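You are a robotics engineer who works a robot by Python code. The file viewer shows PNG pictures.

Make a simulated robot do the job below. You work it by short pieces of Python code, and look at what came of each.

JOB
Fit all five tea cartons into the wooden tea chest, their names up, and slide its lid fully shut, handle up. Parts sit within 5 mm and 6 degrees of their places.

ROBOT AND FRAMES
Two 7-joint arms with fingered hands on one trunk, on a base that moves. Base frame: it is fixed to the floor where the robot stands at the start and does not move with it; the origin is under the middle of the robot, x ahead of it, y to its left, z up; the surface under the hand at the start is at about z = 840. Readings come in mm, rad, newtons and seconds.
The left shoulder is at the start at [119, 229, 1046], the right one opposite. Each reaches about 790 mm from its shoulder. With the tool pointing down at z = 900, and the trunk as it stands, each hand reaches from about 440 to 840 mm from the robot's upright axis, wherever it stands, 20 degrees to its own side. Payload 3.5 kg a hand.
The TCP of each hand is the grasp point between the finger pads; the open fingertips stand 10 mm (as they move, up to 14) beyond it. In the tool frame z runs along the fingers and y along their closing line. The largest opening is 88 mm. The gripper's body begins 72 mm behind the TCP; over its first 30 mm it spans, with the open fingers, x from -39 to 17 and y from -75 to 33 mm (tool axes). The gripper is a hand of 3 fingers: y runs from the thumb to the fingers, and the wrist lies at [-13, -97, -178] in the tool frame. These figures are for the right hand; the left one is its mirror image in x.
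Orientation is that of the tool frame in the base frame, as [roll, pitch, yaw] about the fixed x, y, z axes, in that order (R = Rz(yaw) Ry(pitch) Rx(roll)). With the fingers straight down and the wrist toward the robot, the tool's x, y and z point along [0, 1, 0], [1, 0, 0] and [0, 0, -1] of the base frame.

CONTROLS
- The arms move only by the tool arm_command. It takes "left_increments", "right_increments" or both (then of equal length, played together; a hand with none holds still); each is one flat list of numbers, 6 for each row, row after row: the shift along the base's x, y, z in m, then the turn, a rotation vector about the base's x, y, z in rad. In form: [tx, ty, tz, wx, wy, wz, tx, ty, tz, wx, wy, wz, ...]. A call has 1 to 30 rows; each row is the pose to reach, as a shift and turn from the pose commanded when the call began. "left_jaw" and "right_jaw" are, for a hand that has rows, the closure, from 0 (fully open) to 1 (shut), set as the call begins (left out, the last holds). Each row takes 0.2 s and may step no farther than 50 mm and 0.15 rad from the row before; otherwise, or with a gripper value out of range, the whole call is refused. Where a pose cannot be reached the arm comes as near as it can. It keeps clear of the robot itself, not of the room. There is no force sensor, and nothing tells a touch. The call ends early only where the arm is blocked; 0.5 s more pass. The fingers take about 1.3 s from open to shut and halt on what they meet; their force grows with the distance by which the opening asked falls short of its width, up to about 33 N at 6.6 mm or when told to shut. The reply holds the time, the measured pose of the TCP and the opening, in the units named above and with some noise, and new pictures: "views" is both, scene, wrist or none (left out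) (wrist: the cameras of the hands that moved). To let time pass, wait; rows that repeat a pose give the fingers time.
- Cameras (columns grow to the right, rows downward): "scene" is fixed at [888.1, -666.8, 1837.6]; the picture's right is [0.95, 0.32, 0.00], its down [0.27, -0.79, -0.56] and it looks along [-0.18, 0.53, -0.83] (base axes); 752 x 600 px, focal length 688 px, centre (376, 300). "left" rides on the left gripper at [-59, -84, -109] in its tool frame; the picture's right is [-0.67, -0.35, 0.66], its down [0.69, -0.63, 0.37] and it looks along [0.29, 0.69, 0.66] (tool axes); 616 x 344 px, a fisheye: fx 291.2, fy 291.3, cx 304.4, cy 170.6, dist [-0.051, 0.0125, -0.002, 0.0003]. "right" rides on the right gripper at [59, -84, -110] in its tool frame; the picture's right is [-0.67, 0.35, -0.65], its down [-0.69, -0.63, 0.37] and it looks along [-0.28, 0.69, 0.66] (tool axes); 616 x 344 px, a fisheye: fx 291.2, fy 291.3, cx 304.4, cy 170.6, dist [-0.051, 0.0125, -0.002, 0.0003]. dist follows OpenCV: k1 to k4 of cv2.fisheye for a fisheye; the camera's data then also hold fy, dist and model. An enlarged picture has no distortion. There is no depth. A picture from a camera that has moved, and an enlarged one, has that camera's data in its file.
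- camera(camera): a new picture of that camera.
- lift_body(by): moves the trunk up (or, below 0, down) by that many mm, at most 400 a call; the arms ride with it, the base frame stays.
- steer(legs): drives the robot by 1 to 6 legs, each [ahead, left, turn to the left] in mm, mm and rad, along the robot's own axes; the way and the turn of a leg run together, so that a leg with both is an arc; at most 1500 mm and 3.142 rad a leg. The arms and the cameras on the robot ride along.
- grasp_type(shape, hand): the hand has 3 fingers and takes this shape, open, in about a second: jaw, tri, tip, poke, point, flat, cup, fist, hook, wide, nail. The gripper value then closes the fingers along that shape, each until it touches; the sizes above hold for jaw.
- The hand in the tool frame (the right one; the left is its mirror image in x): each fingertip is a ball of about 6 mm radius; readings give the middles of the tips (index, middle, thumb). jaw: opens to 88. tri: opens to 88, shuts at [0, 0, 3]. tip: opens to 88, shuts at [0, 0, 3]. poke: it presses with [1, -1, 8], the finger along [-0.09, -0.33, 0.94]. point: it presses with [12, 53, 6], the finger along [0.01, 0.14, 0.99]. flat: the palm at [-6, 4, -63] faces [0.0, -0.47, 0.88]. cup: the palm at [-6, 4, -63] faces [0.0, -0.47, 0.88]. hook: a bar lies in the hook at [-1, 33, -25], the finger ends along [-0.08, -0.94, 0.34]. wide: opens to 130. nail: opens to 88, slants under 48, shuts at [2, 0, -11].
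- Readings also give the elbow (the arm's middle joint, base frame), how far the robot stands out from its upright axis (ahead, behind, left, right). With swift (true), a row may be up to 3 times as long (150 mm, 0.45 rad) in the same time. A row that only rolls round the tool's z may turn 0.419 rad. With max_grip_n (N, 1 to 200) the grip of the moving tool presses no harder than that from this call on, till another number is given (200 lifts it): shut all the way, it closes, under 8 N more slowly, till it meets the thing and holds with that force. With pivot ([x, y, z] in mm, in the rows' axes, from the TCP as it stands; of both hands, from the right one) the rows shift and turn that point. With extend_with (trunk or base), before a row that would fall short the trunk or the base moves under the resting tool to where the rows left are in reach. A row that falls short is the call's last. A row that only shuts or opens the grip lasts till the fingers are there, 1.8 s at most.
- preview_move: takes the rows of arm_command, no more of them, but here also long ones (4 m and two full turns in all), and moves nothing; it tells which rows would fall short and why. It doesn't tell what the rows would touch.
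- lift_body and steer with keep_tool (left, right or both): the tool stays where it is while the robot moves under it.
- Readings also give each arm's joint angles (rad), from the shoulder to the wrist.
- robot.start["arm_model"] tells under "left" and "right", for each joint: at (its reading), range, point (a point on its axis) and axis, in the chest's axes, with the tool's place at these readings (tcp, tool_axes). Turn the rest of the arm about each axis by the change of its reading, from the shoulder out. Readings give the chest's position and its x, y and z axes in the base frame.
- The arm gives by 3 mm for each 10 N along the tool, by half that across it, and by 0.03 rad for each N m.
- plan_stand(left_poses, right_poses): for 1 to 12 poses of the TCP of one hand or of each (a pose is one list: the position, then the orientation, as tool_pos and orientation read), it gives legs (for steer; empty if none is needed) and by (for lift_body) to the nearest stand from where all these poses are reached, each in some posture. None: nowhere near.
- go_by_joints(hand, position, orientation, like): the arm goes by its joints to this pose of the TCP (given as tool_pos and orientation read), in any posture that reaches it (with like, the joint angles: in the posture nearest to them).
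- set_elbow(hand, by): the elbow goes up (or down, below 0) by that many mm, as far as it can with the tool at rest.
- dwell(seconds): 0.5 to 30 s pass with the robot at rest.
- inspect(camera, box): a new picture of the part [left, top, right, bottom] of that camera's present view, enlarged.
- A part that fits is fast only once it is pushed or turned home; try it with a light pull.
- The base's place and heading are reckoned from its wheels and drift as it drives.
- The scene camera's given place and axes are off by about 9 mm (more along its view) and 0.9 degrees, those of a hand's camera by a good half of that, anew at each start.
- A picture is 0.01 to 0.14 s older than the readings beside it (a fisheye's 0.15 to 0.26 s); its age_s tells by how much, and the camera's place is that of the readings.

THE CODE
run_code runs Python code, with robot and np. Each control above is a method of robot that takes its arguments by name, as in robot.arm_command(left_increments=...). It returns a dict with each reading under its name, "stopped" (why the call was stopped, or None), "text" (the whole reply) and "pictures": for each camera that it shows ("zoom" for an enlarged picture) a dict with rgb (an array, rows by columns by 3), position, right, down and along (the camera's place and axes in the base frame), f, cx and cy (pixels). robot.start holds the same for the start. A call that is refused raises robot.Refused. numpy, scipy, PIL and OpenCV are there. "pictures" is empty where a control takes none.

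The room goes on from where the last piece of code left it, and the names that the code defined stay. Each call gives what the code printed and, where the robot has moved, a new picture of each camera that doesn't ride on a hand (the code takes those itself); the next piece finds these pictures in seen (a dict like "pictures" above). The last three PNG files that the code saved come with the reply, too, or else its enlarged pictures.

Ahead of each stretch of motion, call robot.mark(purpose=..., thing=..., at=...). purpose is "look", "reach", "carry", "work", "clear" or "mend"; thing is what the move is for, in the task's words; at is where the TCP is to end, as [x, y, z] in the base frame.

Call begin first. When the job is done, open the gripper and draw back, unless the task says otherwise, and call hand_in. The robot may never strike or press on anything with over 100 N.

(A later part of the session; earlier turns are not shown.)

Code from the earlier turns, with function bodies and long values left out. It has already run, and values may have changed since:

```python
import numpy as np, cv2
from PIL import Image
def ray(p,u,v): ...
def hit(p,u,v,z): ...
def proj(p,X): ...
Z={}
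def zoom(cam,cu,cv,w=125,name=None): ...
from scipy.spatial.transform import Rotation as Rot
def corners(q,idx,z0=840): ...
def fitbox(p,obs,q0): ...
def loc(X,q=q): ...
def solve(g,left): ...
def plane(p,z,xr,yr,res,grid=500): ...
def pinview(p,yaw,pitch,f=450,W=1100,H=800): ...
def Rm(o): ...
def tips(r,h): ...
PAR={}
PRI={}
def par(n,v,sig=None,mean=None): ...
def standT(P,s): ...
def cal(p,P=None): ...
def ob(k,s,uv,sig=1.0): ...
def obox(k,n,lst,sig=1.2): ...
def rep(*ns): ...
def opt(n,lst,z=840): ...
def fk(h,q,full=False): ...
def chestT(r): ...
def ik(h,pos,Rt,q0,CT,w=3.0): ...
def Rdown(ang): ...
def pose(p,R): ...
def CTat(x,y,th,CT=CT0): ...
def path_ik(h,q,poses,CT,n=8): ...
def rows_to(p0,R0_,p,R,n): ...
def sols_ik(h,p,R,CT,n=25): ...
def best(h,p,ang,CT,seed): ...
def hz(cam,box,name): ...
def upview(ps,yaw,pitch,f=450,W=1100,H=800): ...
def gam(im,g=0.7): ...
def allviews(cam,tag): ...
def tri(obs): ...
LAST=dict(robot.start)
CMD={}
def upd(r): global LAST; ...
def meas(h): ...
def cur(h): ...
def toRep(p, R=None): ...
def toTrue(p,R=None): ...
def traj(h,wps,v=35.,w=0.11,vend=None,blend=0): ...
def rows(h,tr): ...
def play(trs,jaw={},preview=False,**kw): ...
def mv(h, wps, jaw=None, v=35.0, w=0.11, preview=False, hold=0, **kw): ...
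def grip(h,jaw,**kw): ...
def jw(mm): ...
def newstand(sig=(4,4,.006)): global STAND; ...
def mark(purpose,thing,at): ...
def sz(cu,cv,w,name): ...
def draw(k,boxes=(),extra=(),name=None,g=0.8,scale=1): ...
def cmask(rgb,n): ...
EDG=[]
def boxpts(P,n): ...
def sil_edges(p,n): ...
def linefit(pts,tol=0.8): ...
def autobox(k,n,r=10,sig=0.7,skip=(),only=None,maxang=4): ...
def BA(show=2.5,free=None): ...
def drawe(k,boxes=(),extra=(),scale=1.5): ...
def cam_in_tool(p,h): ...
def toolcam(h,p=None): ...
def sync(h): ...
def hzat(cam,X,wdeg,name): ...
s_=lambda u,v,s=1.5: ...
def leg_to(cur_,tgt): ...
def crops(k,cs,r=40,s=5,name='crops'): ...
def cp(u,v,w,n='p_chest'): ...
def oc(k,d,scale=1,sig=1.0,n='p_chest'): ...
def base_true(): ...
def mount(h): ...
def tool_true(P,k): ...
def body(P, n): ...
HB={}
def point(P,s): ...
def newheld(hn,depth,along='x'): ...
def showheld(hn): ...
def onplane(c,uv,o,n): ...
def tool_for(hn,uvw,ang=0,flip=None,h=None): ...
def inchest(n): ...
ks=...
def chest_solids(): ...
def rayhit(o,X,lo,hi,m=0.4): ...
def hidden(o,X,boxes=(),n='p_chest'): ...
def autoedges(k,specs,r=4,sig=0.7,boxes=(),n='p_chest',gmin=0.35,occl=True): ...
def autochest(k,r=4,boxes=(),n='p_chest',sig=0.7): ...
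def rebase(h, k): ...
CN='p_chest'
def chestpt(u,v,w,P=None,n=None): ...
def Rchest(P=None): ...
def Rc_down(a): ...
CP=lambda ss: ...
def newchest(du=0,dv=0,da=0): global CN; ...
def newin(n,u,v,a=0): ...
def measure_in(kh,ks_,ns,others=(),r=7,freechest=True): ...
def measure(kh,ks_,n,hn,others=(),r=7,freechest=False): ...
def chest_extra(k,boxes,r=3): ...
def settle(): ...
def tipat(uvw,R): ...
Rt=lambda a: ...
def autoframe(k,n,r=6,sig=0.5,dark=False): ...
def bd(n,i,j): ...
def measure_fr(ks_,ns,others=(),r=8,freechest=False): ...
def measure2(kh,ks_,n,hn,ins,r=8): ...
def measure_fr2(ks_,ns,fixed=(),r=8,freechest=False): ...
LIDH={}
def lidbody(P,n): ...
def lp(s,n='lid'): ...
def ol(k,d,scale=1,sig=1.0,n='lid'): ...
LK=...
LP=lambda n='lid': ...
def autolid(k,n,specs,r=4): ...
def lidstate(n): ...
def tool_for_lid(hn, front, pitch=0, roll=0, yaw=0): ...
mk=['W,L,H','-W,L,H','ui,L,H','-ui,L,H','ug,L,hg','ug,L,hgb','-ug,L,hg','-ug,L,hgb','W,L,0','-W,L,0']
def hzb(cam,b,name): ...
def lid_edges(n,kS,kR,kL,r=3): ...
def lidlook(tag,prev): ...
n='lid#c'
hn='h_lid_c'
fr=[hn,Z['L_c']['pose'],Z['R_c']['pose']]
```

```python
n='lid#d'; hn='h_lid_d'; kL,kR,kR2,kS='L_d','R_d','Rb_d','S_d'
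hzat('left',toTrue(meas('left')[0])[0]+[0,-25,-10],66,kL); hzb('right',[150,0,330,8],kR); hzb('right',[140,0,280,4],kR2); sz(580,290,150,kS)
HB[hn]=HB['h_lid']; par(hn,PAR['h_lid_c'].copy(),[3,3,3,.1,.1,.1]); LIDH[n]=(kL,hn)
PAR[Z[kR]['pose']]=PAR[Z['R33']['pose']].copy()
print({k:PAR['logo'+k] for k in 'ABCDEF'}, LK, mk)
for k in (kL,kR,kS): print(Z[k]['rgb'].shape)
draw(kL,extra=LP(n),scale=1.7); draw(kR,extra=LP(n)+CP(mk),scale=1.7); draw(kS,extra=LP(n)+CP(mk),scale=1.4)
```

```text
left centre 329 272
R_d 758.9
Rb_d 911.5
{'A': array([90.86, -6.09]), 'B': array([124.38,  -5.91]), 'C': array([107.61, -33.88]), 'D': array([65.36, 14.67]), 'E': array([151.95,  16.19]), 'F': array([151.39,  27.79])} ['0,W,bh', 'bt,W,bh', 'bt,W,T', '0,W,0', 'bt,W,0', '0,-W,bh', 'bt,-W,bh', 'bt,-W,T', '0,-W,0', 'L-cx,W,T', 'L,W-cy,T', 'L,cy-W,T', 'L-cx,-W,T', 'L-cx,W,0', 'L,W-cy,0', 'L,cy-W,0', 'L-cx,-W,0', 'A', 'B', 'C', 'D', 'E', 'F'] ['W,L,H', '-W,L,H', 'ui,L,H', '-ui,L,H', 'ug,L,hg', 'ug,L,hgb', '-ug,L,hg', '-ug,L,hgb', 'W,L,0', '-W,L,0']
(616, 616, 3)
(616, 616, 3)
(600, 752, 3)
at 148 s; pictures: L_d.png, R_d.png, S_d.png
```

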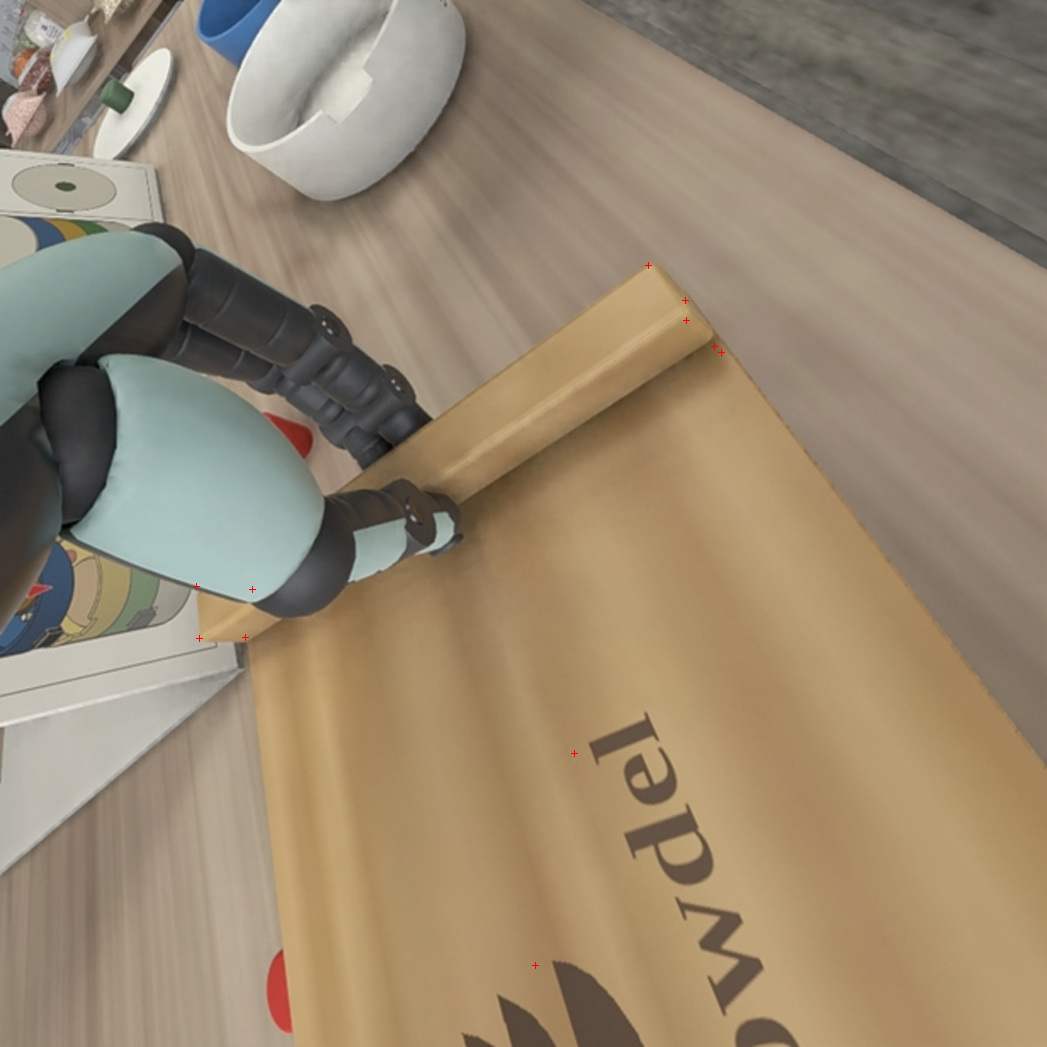

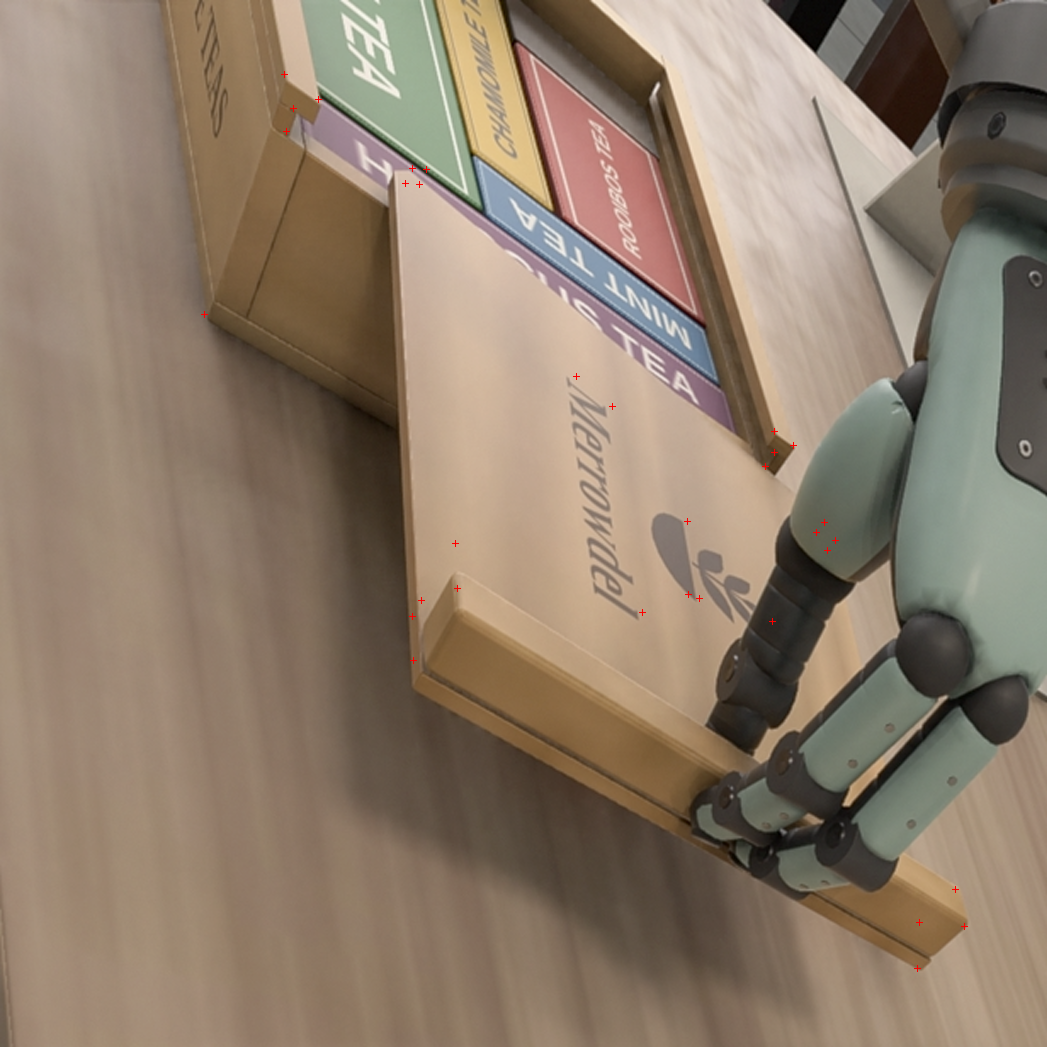

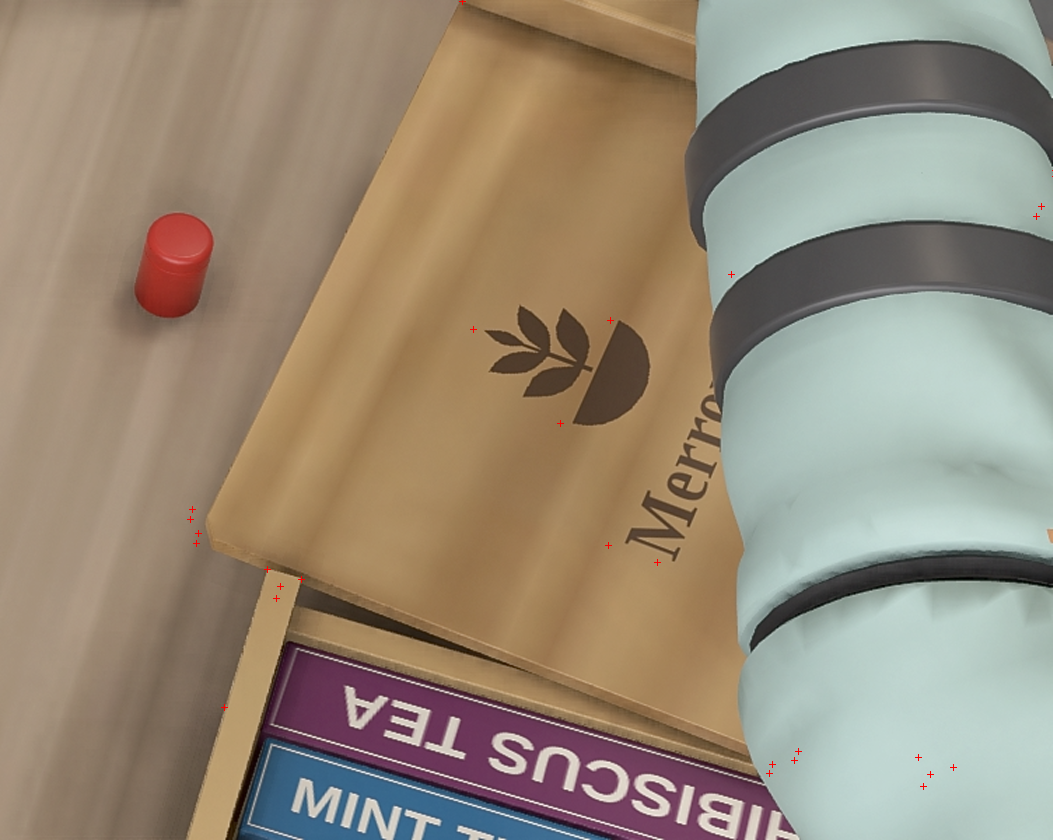

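```python
ol(kS,{'A':(618,320),'B':(572,423),'C':(485,330),'E':(626,541),'F':(675,561),'L-cx,-W,T':(207,520),'L,cy-W,T':(214,541)},1.4,1.5,n=n)
ol(kL,{'D':(589,741),'A':(553,962)},1.7,1.5,n=n)
ol(kR,{'F':(569,381),'D':(638,617),'A':(695,597),'0,W,0':(414,688),'L-cx,W,T':(397,172),'0,-W,0':(923,969)},1.7,1.5,n=n)
oc(kR,{'W,L,0':(210,315),'-W,L,H':(794,447),'W,L,H':(285,78),'ui,L,H':(319,101)},1.7,1.5,n=CN)
fr=[hn,Z[kL]['pose'],Z[kR]['pose']]
BA(free=fr,show=3); showheld(hn); lidstate(n)
for r in (5,3): lid_edges(n,[kS],[kR,kR2],[kL],r); BA(free=fr,show=3.5)
showheld(hn); lidstate(n); print(PAR[fr[1]],PAR[fr[2]])
drawe(kL,extra=LP(n),scale=1.7); drawe(kR,extra=LP(n)+CP(mk),scale=1.7); drawe(kS,extra=LP(n)+CP(mk),scale=1.4)
```

```text
rms 0.91 n 19
h_lid_d [ 1.42  4.57 14.84] [-2.97  0.12  8.43] +- [0.58 0.25 0.83] [0.3  0.35 0.24]
lid#d back mid [  1.88 282.67  58.16] front mid [-22.85  93.04  50.69] front corners [45.89 84.   52.69] [-91.58 102.08  48.68] rpy [  1.66   2.24 -97.43]
18
rms 1.45 n 39
  big Rb_d ['W,L,0', 'W,-L,0'] [2.66 2.88]
18
rms 1.44 n 39
  big Rb_d ['W,L,0', 'W,-L,0'] [2.69 2.81]
h_lid_d [ 1.3   4.53 14.94] [-2.34  0.1   8.22] +- [0.21 0.23 0.4 ] [0.2  0.18 0.15]
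lid#d back mid [  1.24 282.44  56.82] front mid [-23.07  92.67  51.67] front corners [45.68 83.81 53.84] [-91.82 101.54  49.51] rpy [  1.79   1.54 -97.3 ]
[-1.77  1.08 -0.91  0.    0.   -0.  ] [ 1.27  1.94  2.15 -0.    0.   -0.  ]
at 148 s; pictures: L_d.png, R_d.png, S_d.png
```

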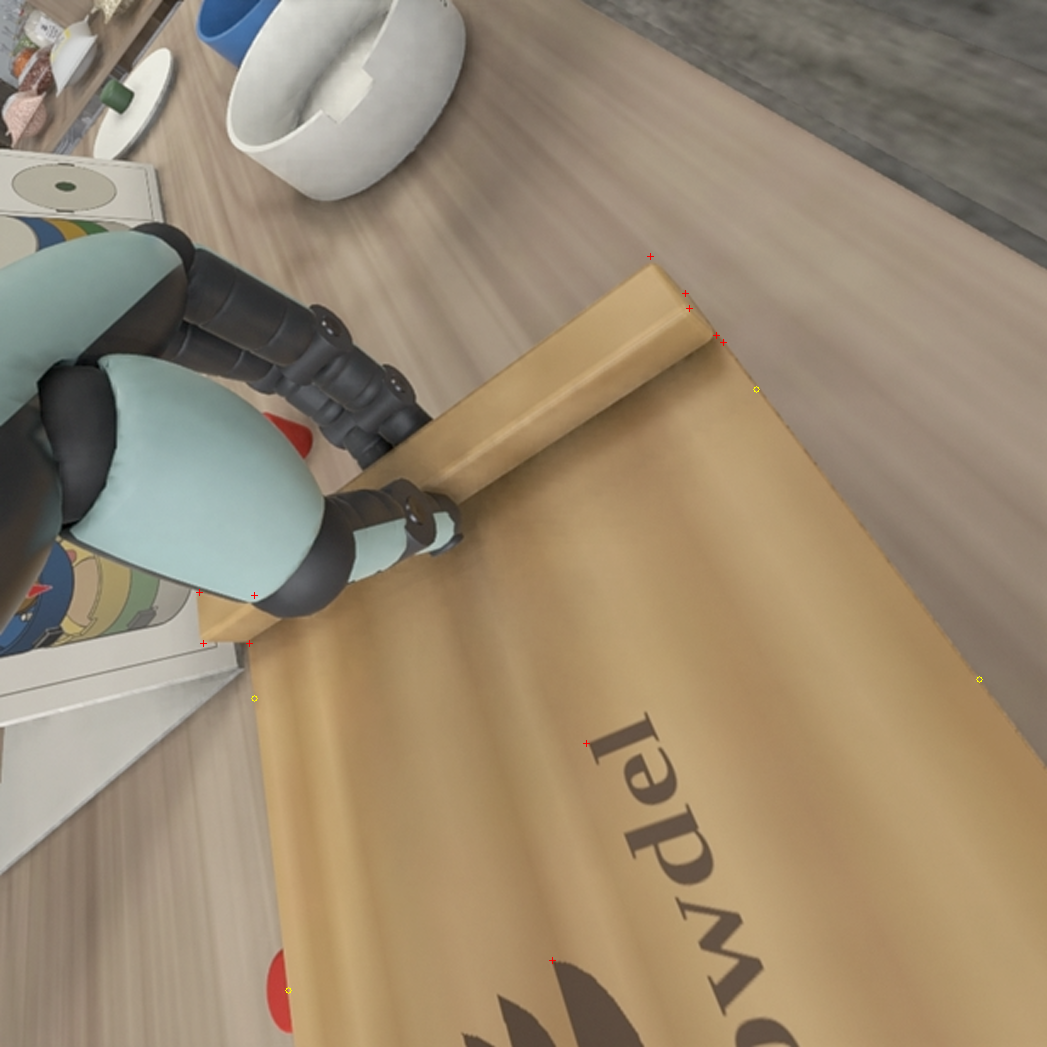

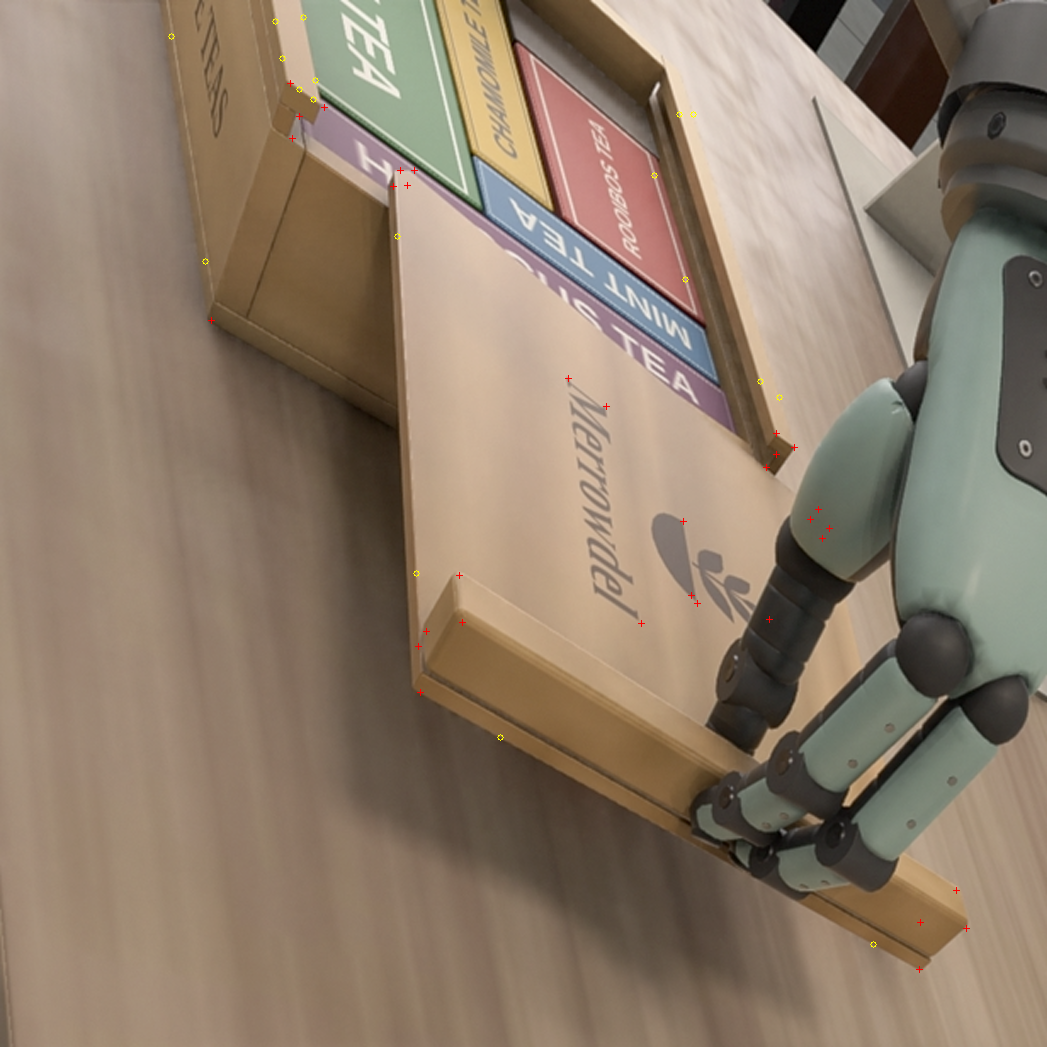

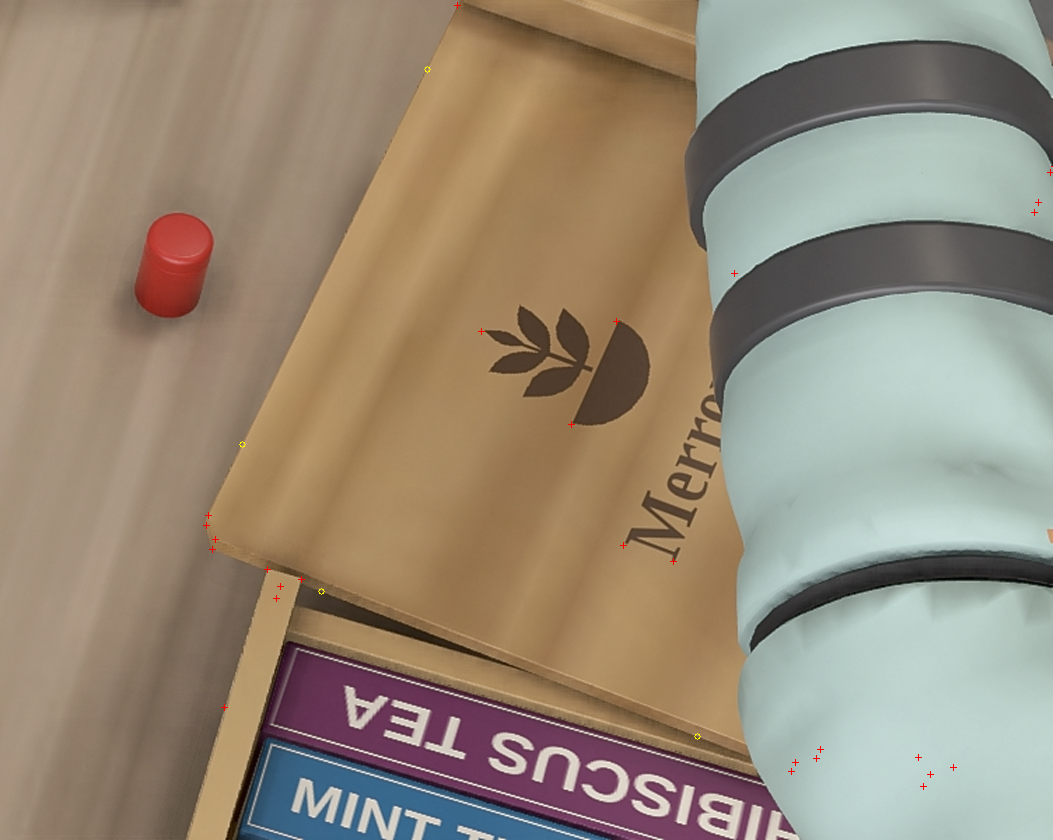

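```python
for k in (kR,kR2,'R33','R_c','Rb_c'):
    p=Z[k]; print(k,p['position'],p['along'],p['right'],p['f'],p['cx'],p['cy'],p.get('pose'))
drawe(kR2,extra=LP(n)+CP(mk),scale=1.7)
```

```text
R_d [1173.7  368.4 1095.1] [-0.73 -0.18 -0.66] [-0.68  0.34  0.65] 758.9 538.4 847.6 e_right_1481
Rb_d [1173.7  368.4 1095.1] [-0.73 -0.18 -0.66] [-0.68  0.34  0.65] 911.5 703.7 973.3 e_right_1481
R33 [1173.7  368.3 1095.1] [-0.73 -0.18 -0.66] [-0.68  0.34  0.65] 758.9 538.4 847.6 e_right_1461
R_c [1173.8  368.5 1095.1] [-0.73 -0.18 -0.66] [-0.68  0.34  0.65] 758.9 538.4 847.6 e_right_1476
Rb_c [1173.8  368.5 1095.1] [-0.73 -0.18 -0.66] [-0.68  0.34  0.65] 911.5 703.7 973.3 e_right_1476
at 148 s; pictures: Rb_d.png
```

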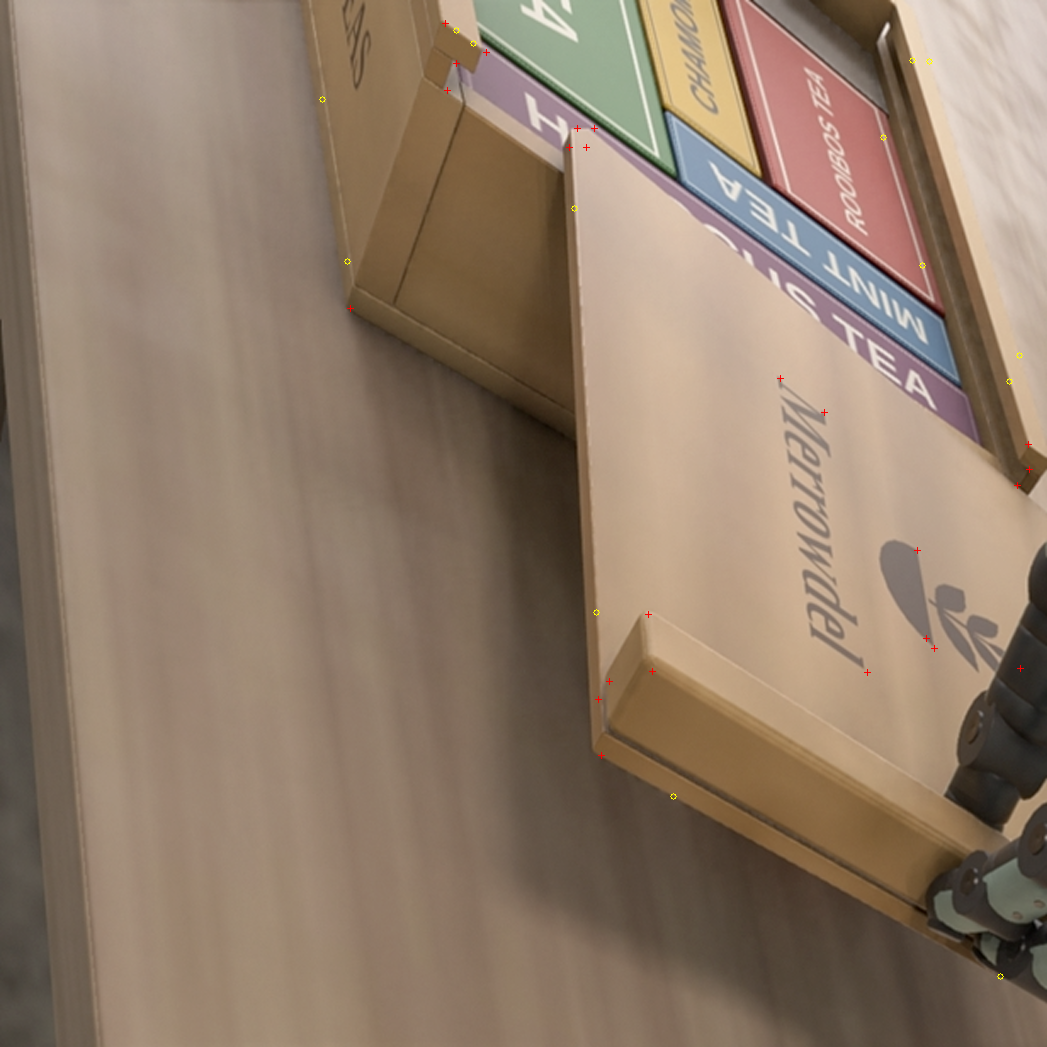

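```python
EDG[:]=[e for e in EDG if e[0] not in (kL,kR,kR2,kS)]
ol(kL,{'0,W,bh':(652,262),'bt,W,T':(716,340),'0,-W,bh':(199,590),'bt,-W,bh':(201,640)},1.7,2,n=n)
ol(kR2,{'F':(780,382),'E':(822,413),'D':(862,665),'A':(931,645),'0,W,0':(594,749),'L-cx,W,T':(572,129)},1.7,1.5,n=n)
oc(kR2,{'W,L,0':(349,305),'ug,L,hg':(449,55),'ug,L,hgb':(441,86)},1.7,1.5,n=CN)
BA(free=fr,show=2); showheld(hn); lidstate(n); print(PAR[fr[1]],PAR[fr[2]])
p0,R0=tool_true(PAR,kL); print('now',p0,np.degrees(Rot.from_matrix(R0).as_euler('xyz')))
print('cmd',toTrue(*CMD['left'])[0] if CMD.get('left') else None, 'meas',toTrue(*meas('left'))[0])
p1,R1=tool_for_lid(hn,(0,96,54.5),0.7); print(p1,np.degrees(Rot.from_matrix(R1).as_euler('xyz')))
p2,R2=tool_for_lid(hn,(0,-84.5,51.2),0.0); print(p2)
mv('left',[(p1,R1),(p2,R2)],v=25,preview=True)
print(robot.start['arm_model']['left'])
```

```text
rms 0.87 n 32
  big S_d ['lid#d:E'] [-1.41  3.54]
  big S_d ['lid#d:L-cx,-W,T'] [ 1.06 -3.47]
h_lid_d [ 1.53  4.58 15.2 ] [-2.91  0.19  8.51] +- [0.4  0.24 0.62] [0.24 0.29 0.19]
lid#d back mid [  2.   282.74  57.9 ] front mid [-22.99  93.14  50.59] front corners [45.73 84.01 52.54] [-91.71 102.27  48.63] rpy [  1.62   2.19 -97.51]
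[-0.59  1.1   0.28  0.    0.   -0.  ] [-1.24  0.64  0.77 -0.   -0.   -0.  ]
now [1020.37  179.29  913.4 ] [-179.02    1.9   178.39]
cmd [1019.55  179.26  912.88] meas [1020.94  177.66  911.9 ]
[1019.59  184.53  912.39] [-177.78    0.08 -174.04]
[1011.56    4.42  906.8 ]
10 rows: every row is in reach
left fingertips at the last pose, as now bent (base frame): [[941.0, -6.0, 903.0], [928.0, -5.0, 903.0], [935.0, -26.0, 905.0]]
{'at': [2.62847, 1.06343, -1.36537, 1.97083, 2.44538, -1.98985, 2.14344], 'range': [[-1.15192, 2.96706], [-0.40143, 2.56563], [-2.56563, 2.56563], [0.03491, 2.51327], [-2.86234, 2.86234], [-2.86234, 2.86234], [-3.00197, 3.00197]], 'point': [[36.0, 173.7, 0.2], [45.7, 230.1, 35.8], [77.5, 273.1, 108.7], [156.0, 347.8, 291.7], [167.4, 259.5, 327.5], [168.1, 66.1, 347.3], [213.1, 66.1, 315.5]], 'axis': [[0.0009, -0.9555, -0.2949], [-0.8729, -0.1446, 0.4659], [-0.3519, -0.475, -0.8066], [0.9235, -0.0356, -0.3819], [-0.0036, 0.9949, -0.1014], [-0.8284, 0.4685, -0.3071], [-0.8171, 0.0006, 0.5765]], 'slides': [False, False, False, False, False, False, False], 'tcp': [314.7, 53.3, 207.6], 'tool_axes': [[-0.0004, 1.0, -0.0015], [0.9521, 0.0008, 0.3057], [0.3057, -0.0013, -0.9521]]}
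at 148 s; pictures: scene
```

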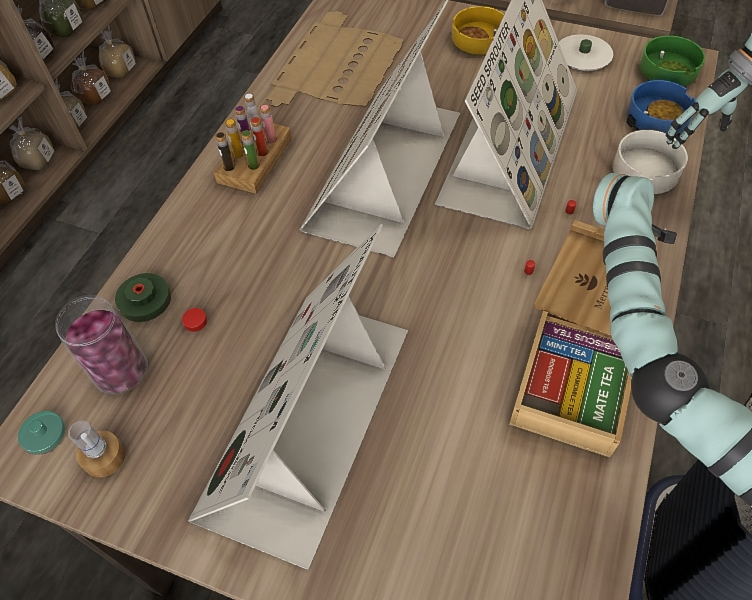

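```python
rebase('left',kL)
pa,Ra=tool_for_lid(hn,(-20,97,55),0.7,0,-6.3)
p1,R1=tool_for_lid(hn,(0,95,55),0.7)
mark('mend','lid, squared up to the grooves',p1)
mv('left',[(pa,Ra),(p1,R1)],v=3,w=0.03,hold=3)
settle()
print(LAST['left_fingertips'])
def lidpics(tag,prev):
    n='lid#'+tag; hn='h_lid_'+tag; kL,kR,kR2,kS='L_'+tag,'R_'+tag,'Rb_'+tag,'S_'+tag
    hzat('left',toTrue(meas('left')[0])[0]+[0,-25,-10],66,kL); hzb('right',[150,0,330,8],kR); hzb('right',[140,0,280,4],kR2); sz(580,290,150,kS)
    HB[hn]=HB['h_lid']; par(hn,PAR[prev].copy(),[3,3,3,.1,.1,.1]); LIDH[n]=(kL,hn)
    PAR[Z[kR]['pose']]=PAR[Z['R_d']['pose']].copy(); PAR[Z[kL]['pose']]=PAR[Z[LIDH['lid#'+prev[6:]][0]]['pose']].copy()
    lidstate(n)
    draw(kL,extra=LP(n),scale=1.7); draw(kR,extra=LP(n)+CP(mk),scale=1.7); draw(kS,extra=LP(n)+CP(mk),scale=1.4)
    return n,hn,kL,kR,kR2,kS
n,hn,kL,kR,kR2,kS=lidpics('e','h_lid_d')
```

```text
left at [955.  166.2 911.5] err [-0.91 -0.96 -1.39] [-0.05 -0.09 -0.22] grip 3.8 q [ 2.06  0.09 -1.22  0.97  2.04 -1.24  0.23]
[[-5.7, 3.5, 1.2], [8.2, 12.3, 4.0], [10.3, -11.2, 0.8]]
left centre 323 274
R_e 758.9
Rb_e 911.5
lid#e back mid [ -0.4  286.36  56.6 ] front mid [-1.74 95.   53.46] front corners [67.61 94.52 53.58] [-71.09  95.49  53.33] rpy [  0.1    0.94 -90.4 ]
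at 151 s; pictures: scene, L_e.png, R_e.png, S_e.png
```

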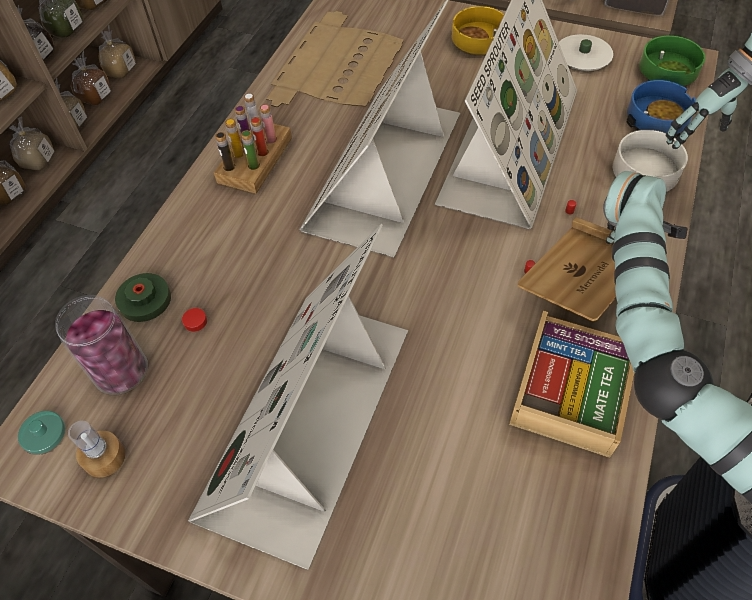

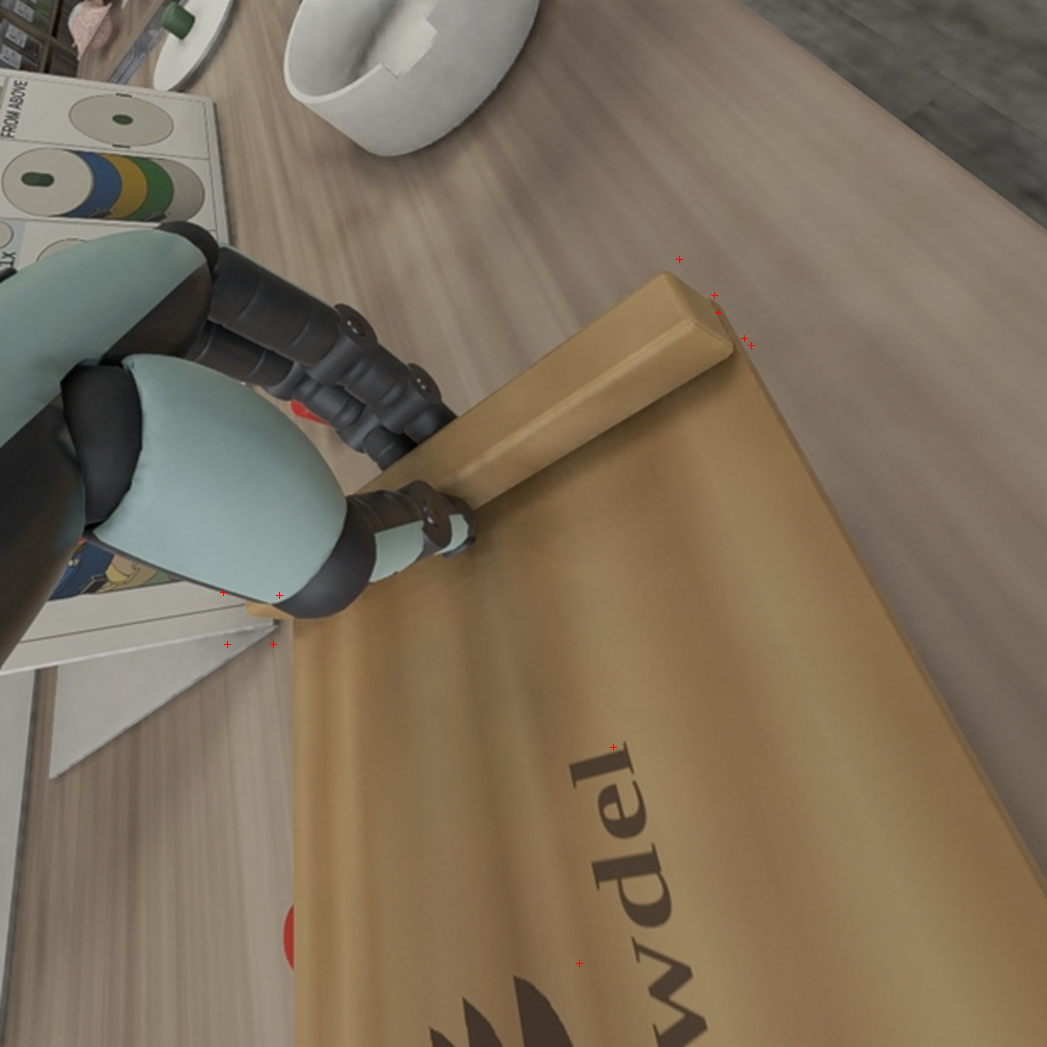

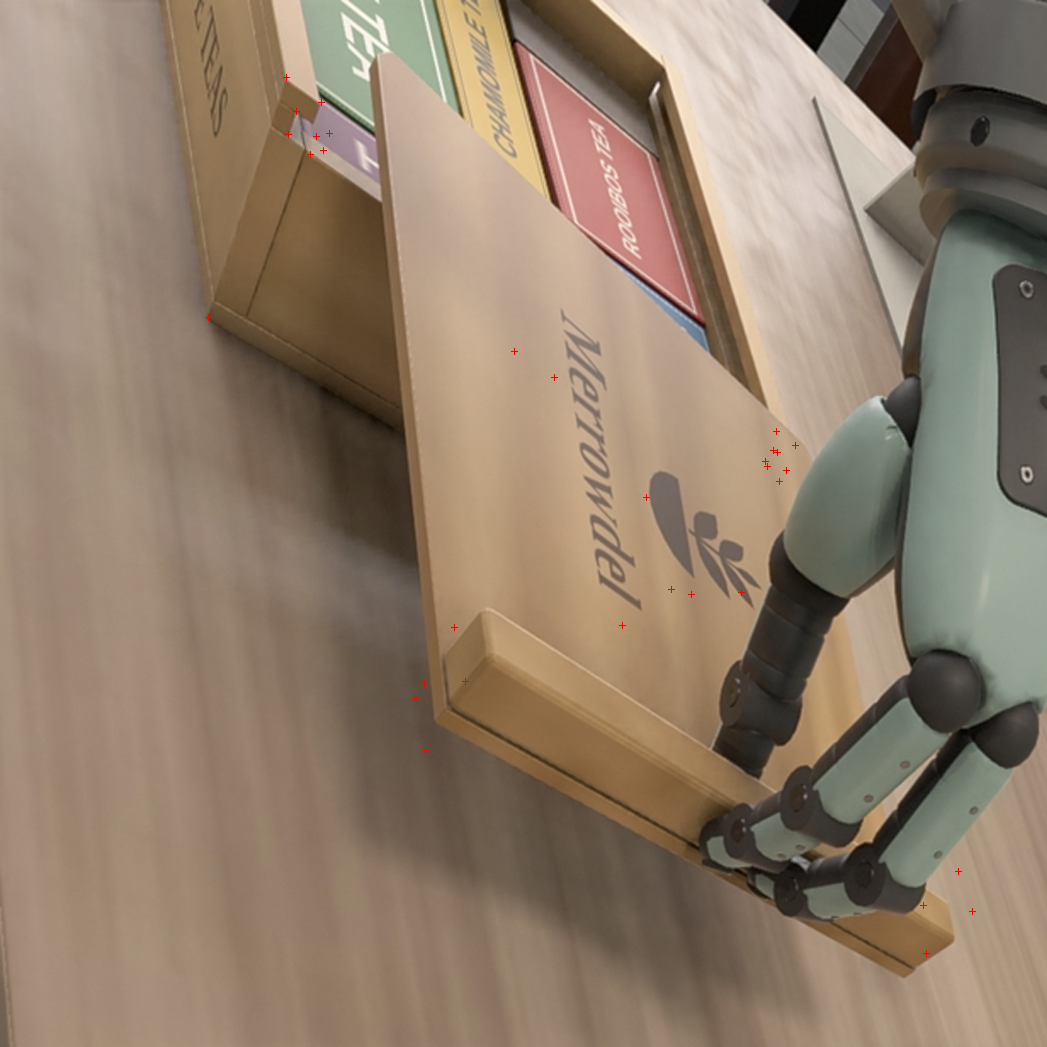

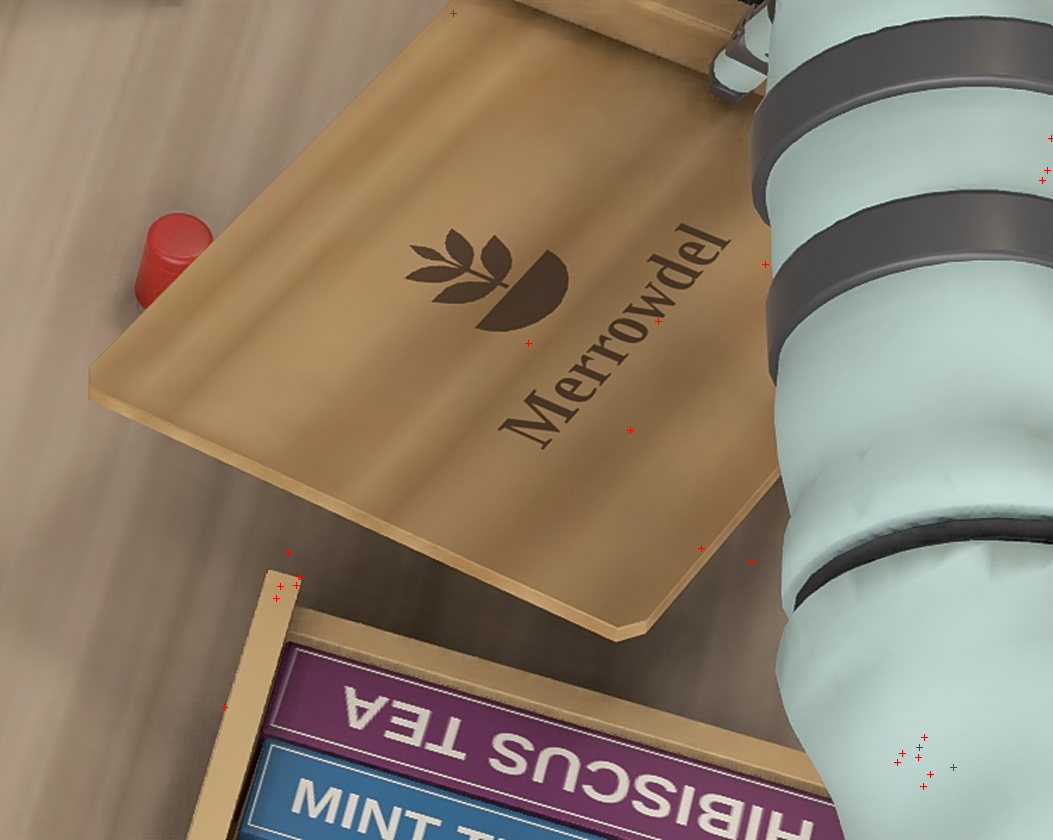

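```python
print(LAST['clock'], LAST['left_fingertips'], LAST['left_grip_width'])
for k in (kL,kR,kR2,kS): print(k,{a:b for a,b in Z[k].items() if a in('age_s','time','clock','pose')})
r=robot.camera(camera='left'); print(r['text']); print({a:b for a,b in r['pictures']['left'].items() if a!='rgb'})
Image.fromarray(cv2.resize(gam(r['pictures']['left']['rgb'],0.8),None,fx=2,fy=2,interpolation=cv2.INTER_CUBIC)).save('l.png')
r=robot.camera(camera='right'); print(r['text'])
Image.fromarray(cv2.resize(gam(r['pictures']['right']['rgb'],0.8),None,fx=2,fy=2,interpolation=cv2.INTER_CUBIC)).save('r.png')
```

```text
150.7 [[-5.7, 3.5, 1.2], [8.2, 12.3, 4.0], [10.3, -11.2, 0.8]] 3.8
L_e {'age_s': 0.204, 'pose': 'e_left_1507'}
R_e {'age_s': 0.255, 'pose': 'e_right_1507'}
Rb_e {'age_s': 0.255, 'pose': 'e_right_1507'}
S_e {'age_s': 0.046}
taken
{'position': array([1017. ,   87.8, 1024.7]), 'right': array([ 0.68, -0.35, -0.64]), 'down': array([-0.66, -0.66, -0.35]), 'along': array([-0.3 ,  0.66, -0.69]), 'f': 291.2, 'cx': 304.4, 'cy': 170.6, 'fy': 291.3, 'dist': array([-0.05,  0.01, -0.  ,  0.  ]), 'model': 'fisheye', 'age_s': 0.204}
taken
at 151 s; pictures: l.png, r.png
```

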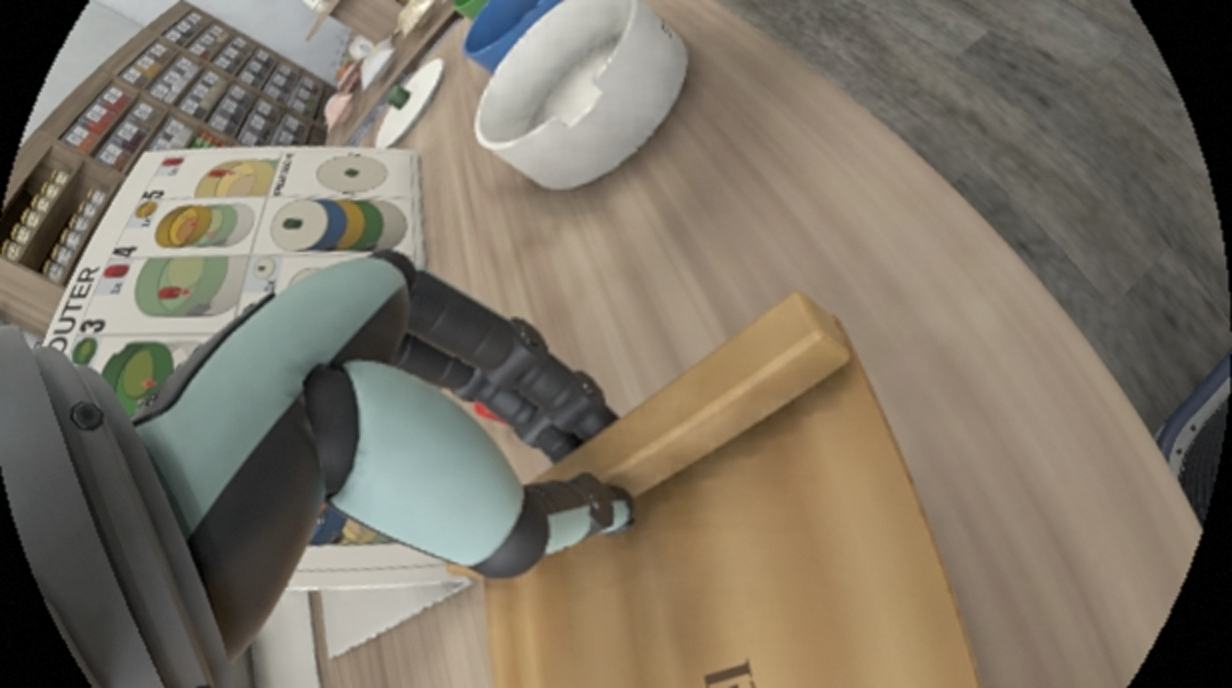

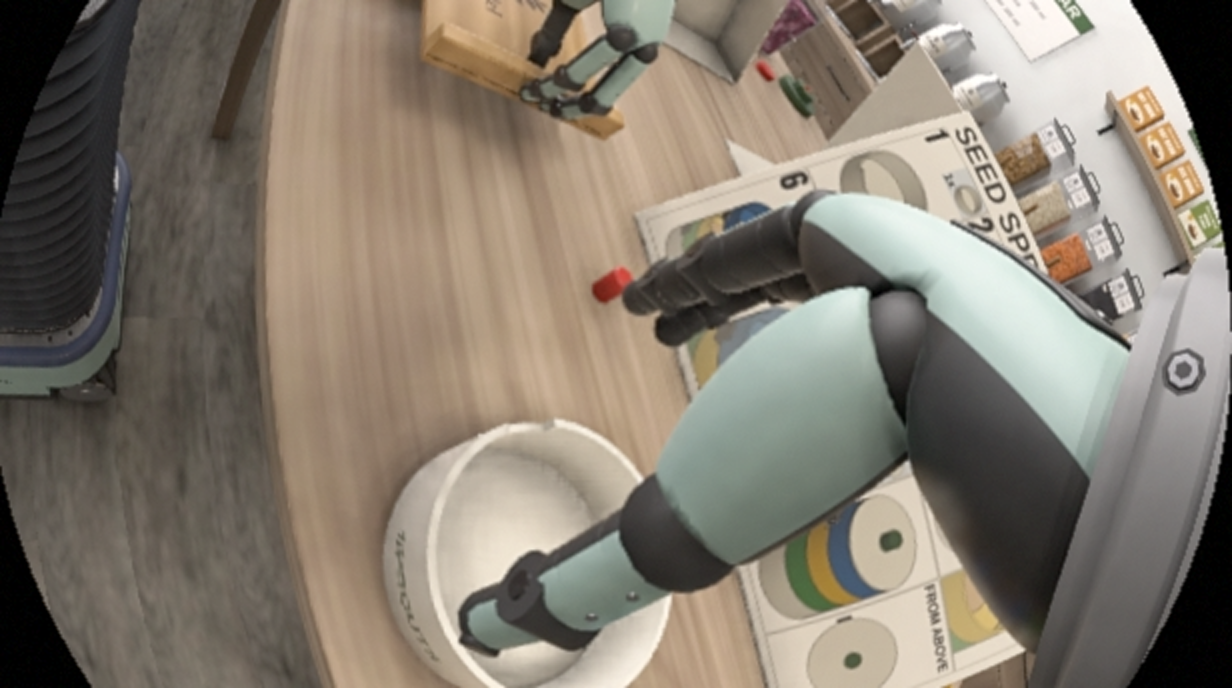

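```python
ol(kS,{'A':(550,249),'B':(475,328),'C':(404,278),'D':(695,223),'E':(499,428),'F':(543,449),'L-cx,-W,T':(89,371),'L,cy-W,T':(89,389),'L,cy-W,0':(90,400),'L,W-cy,T':(617,629),'L,W-cy,0':(617,641),'L-cx,W,T':(645,621)},1.4,1.5,n=n)
ol(kL,{'D':(569,764),'A':(514,976),'0,W,bh':(667,270),'bt,W,T':(735,349)},1.7,1.5,n=n)
ol(kR,{'F':(562,311),'D':(641,609),'A':(693,576),'C':(760,590),'0,W,0':(438,722),'L-cx,W,T':(379,56),'0,-W,0':(905,977)},1.7,1.5,n=n)
oc(kR,{'W,L,0':(210,315),'W,L,H':(285,78),'ui,L,H':(319,101)},1.7,1.5,n=CN)
PRI[hn]=(PRI[hn][0],np.array([10,10,10,.5,.5,.5]))
fr=[hn,Z[kL]['pose'],Z[kR]['pose']]
BA(free=fr,show=2.5); BA(free=fr,show=2.5); showheld(hn); lidstate(n)
draw(kL,extra=LP(n),scale=1.7); draw(kR,extra=LP(n)+CP(mk),scale=1.7); draw(kS,extra=LP(n)+CP(mk),scale=1.4)
```

```text
rms 17.53 n 26
  big S_e ['lid#e:A'] [-4.82  1.29]
  big S_e ['lid#e:C'] [  0.53 -22.06]
  big S_e ['lid#e:D'] [-16.04   0.32]
  big S_e ['lid#e:E'] [5.32 4.08]
  big S_e ['lid#e:F'] [7.58 2.01]
  big S_e ['lid#e:L,cy-W,T'] [4.84 0.61]
  big S_e ['lid#e:L,W-cy,T'] [16.7   0.19]
  big S_e ['lid#e:L,W-cy,0'] [14.93  0.63]
  big S_e ['lid#e:L-cx,W,T'] [16.73  0.06]
  big L_e ['lid#e:D'] [-40.91  10.91]
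  big L_e ['lid#e:A'] [-53.81 -16.15]
  big L_e ['lid#e:0,W,bh'] [ 4.49 28.25]
  big L_e ['lid#e:bt,W,T'] [ 2.83 41.99]
  big R_e ['lid#e:F'] [67.01 22.31]
  big R_e ['lid#e:D'] [27.44 -5.86]
  big R_e ['lid#e:A'] [35.16  9.31]
  big R_e ['lid#e:C'] [38.25 19.72]
  big R_e ['lid#e:0,W,0'] [ -1.83 -61.96]
  big R_e ['lid#e:L-cx,W,T'] [101.45  33.91]
  big R_e ['lid#e:0,-W,0'] [-6.32  7.73]
  big R_e ['W,L,0'] [-27.26   0.02]
  big R_e ['W,L,H'] [-33.5   -5.36]
  big R_e ['ui,L,H'] [-32.72  -5.35]
rms 18.06 n 26
  big S_e ['lid#e:A'] [-4.28  1.31]
  big S_e ['lid#e:C'] [  0.88 -22.  ]
  big S_e ['lid#e:D'] [-14.78   0.31]
  big S_e ['lid#e:E'] [3.15 4.06]
  big S_e ['lid#e:F'] [5.24 1.99]
  big S_e ['lid#e:L,W-cy,T'] [11.97  0.15]
  big S_e ['lid#e:L,W-cy,0'] [10.39  0.6 ]
  big S_e ['lid#e:L-cx,W,T'] [12.19  0.04]
  big L_e ['lid#e:D'] [-41.96  12.38]
  big L_e ['lid#e:A'] [-54.82 -15.64]
  big L_e ['lid#e:0,W,bh'] [ 4.64 28.1 ]
  big L_e ['lid#e:bt,W,T'] [ 3.77 42.9 ]
  big R_e ['lid#e:F'] [69.9  22.69]
  big R_e ['lid#e:D'] [28.79 -8.12]
  big R_e ['lid#e:A'] [36.48  8.7 ]
  big R_e ['lid#e:C'] [39.24 20.52]
  big R_e ['lid#e:0,W,0'] [ -1.1 -70.1]
  big R_e ['lid#e:L-cx,W,T'] [106.17  34.44]
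  big R_e ['lid#e:0,-W,0'] [-7.23  7.44]
  big R_e ['W,L,0'] [-25.18  -0.05]
  big R_e ['W,L,H'] [-31.2   -5.22]
  big R_e ['ui,L,H'] [-30.48  -5.21]
h_lid_e [-0.8   5.02 14.94] [ 5.59 -8.53 26.32] +- [0.62 0.44 0.98] [0.3  0.35 0.27]
lid#e back mid [ -2.39 282.05  57.4 ] front mid [-63.26 101.64  76.8 ] front corners [ 1.8  81.   89.06] [-128.33  122.28   64.55] rpy [  10.23   -5.82 -108.65]
at 151 s; pictures: L_e.png, R_e.png, S_e.png
```

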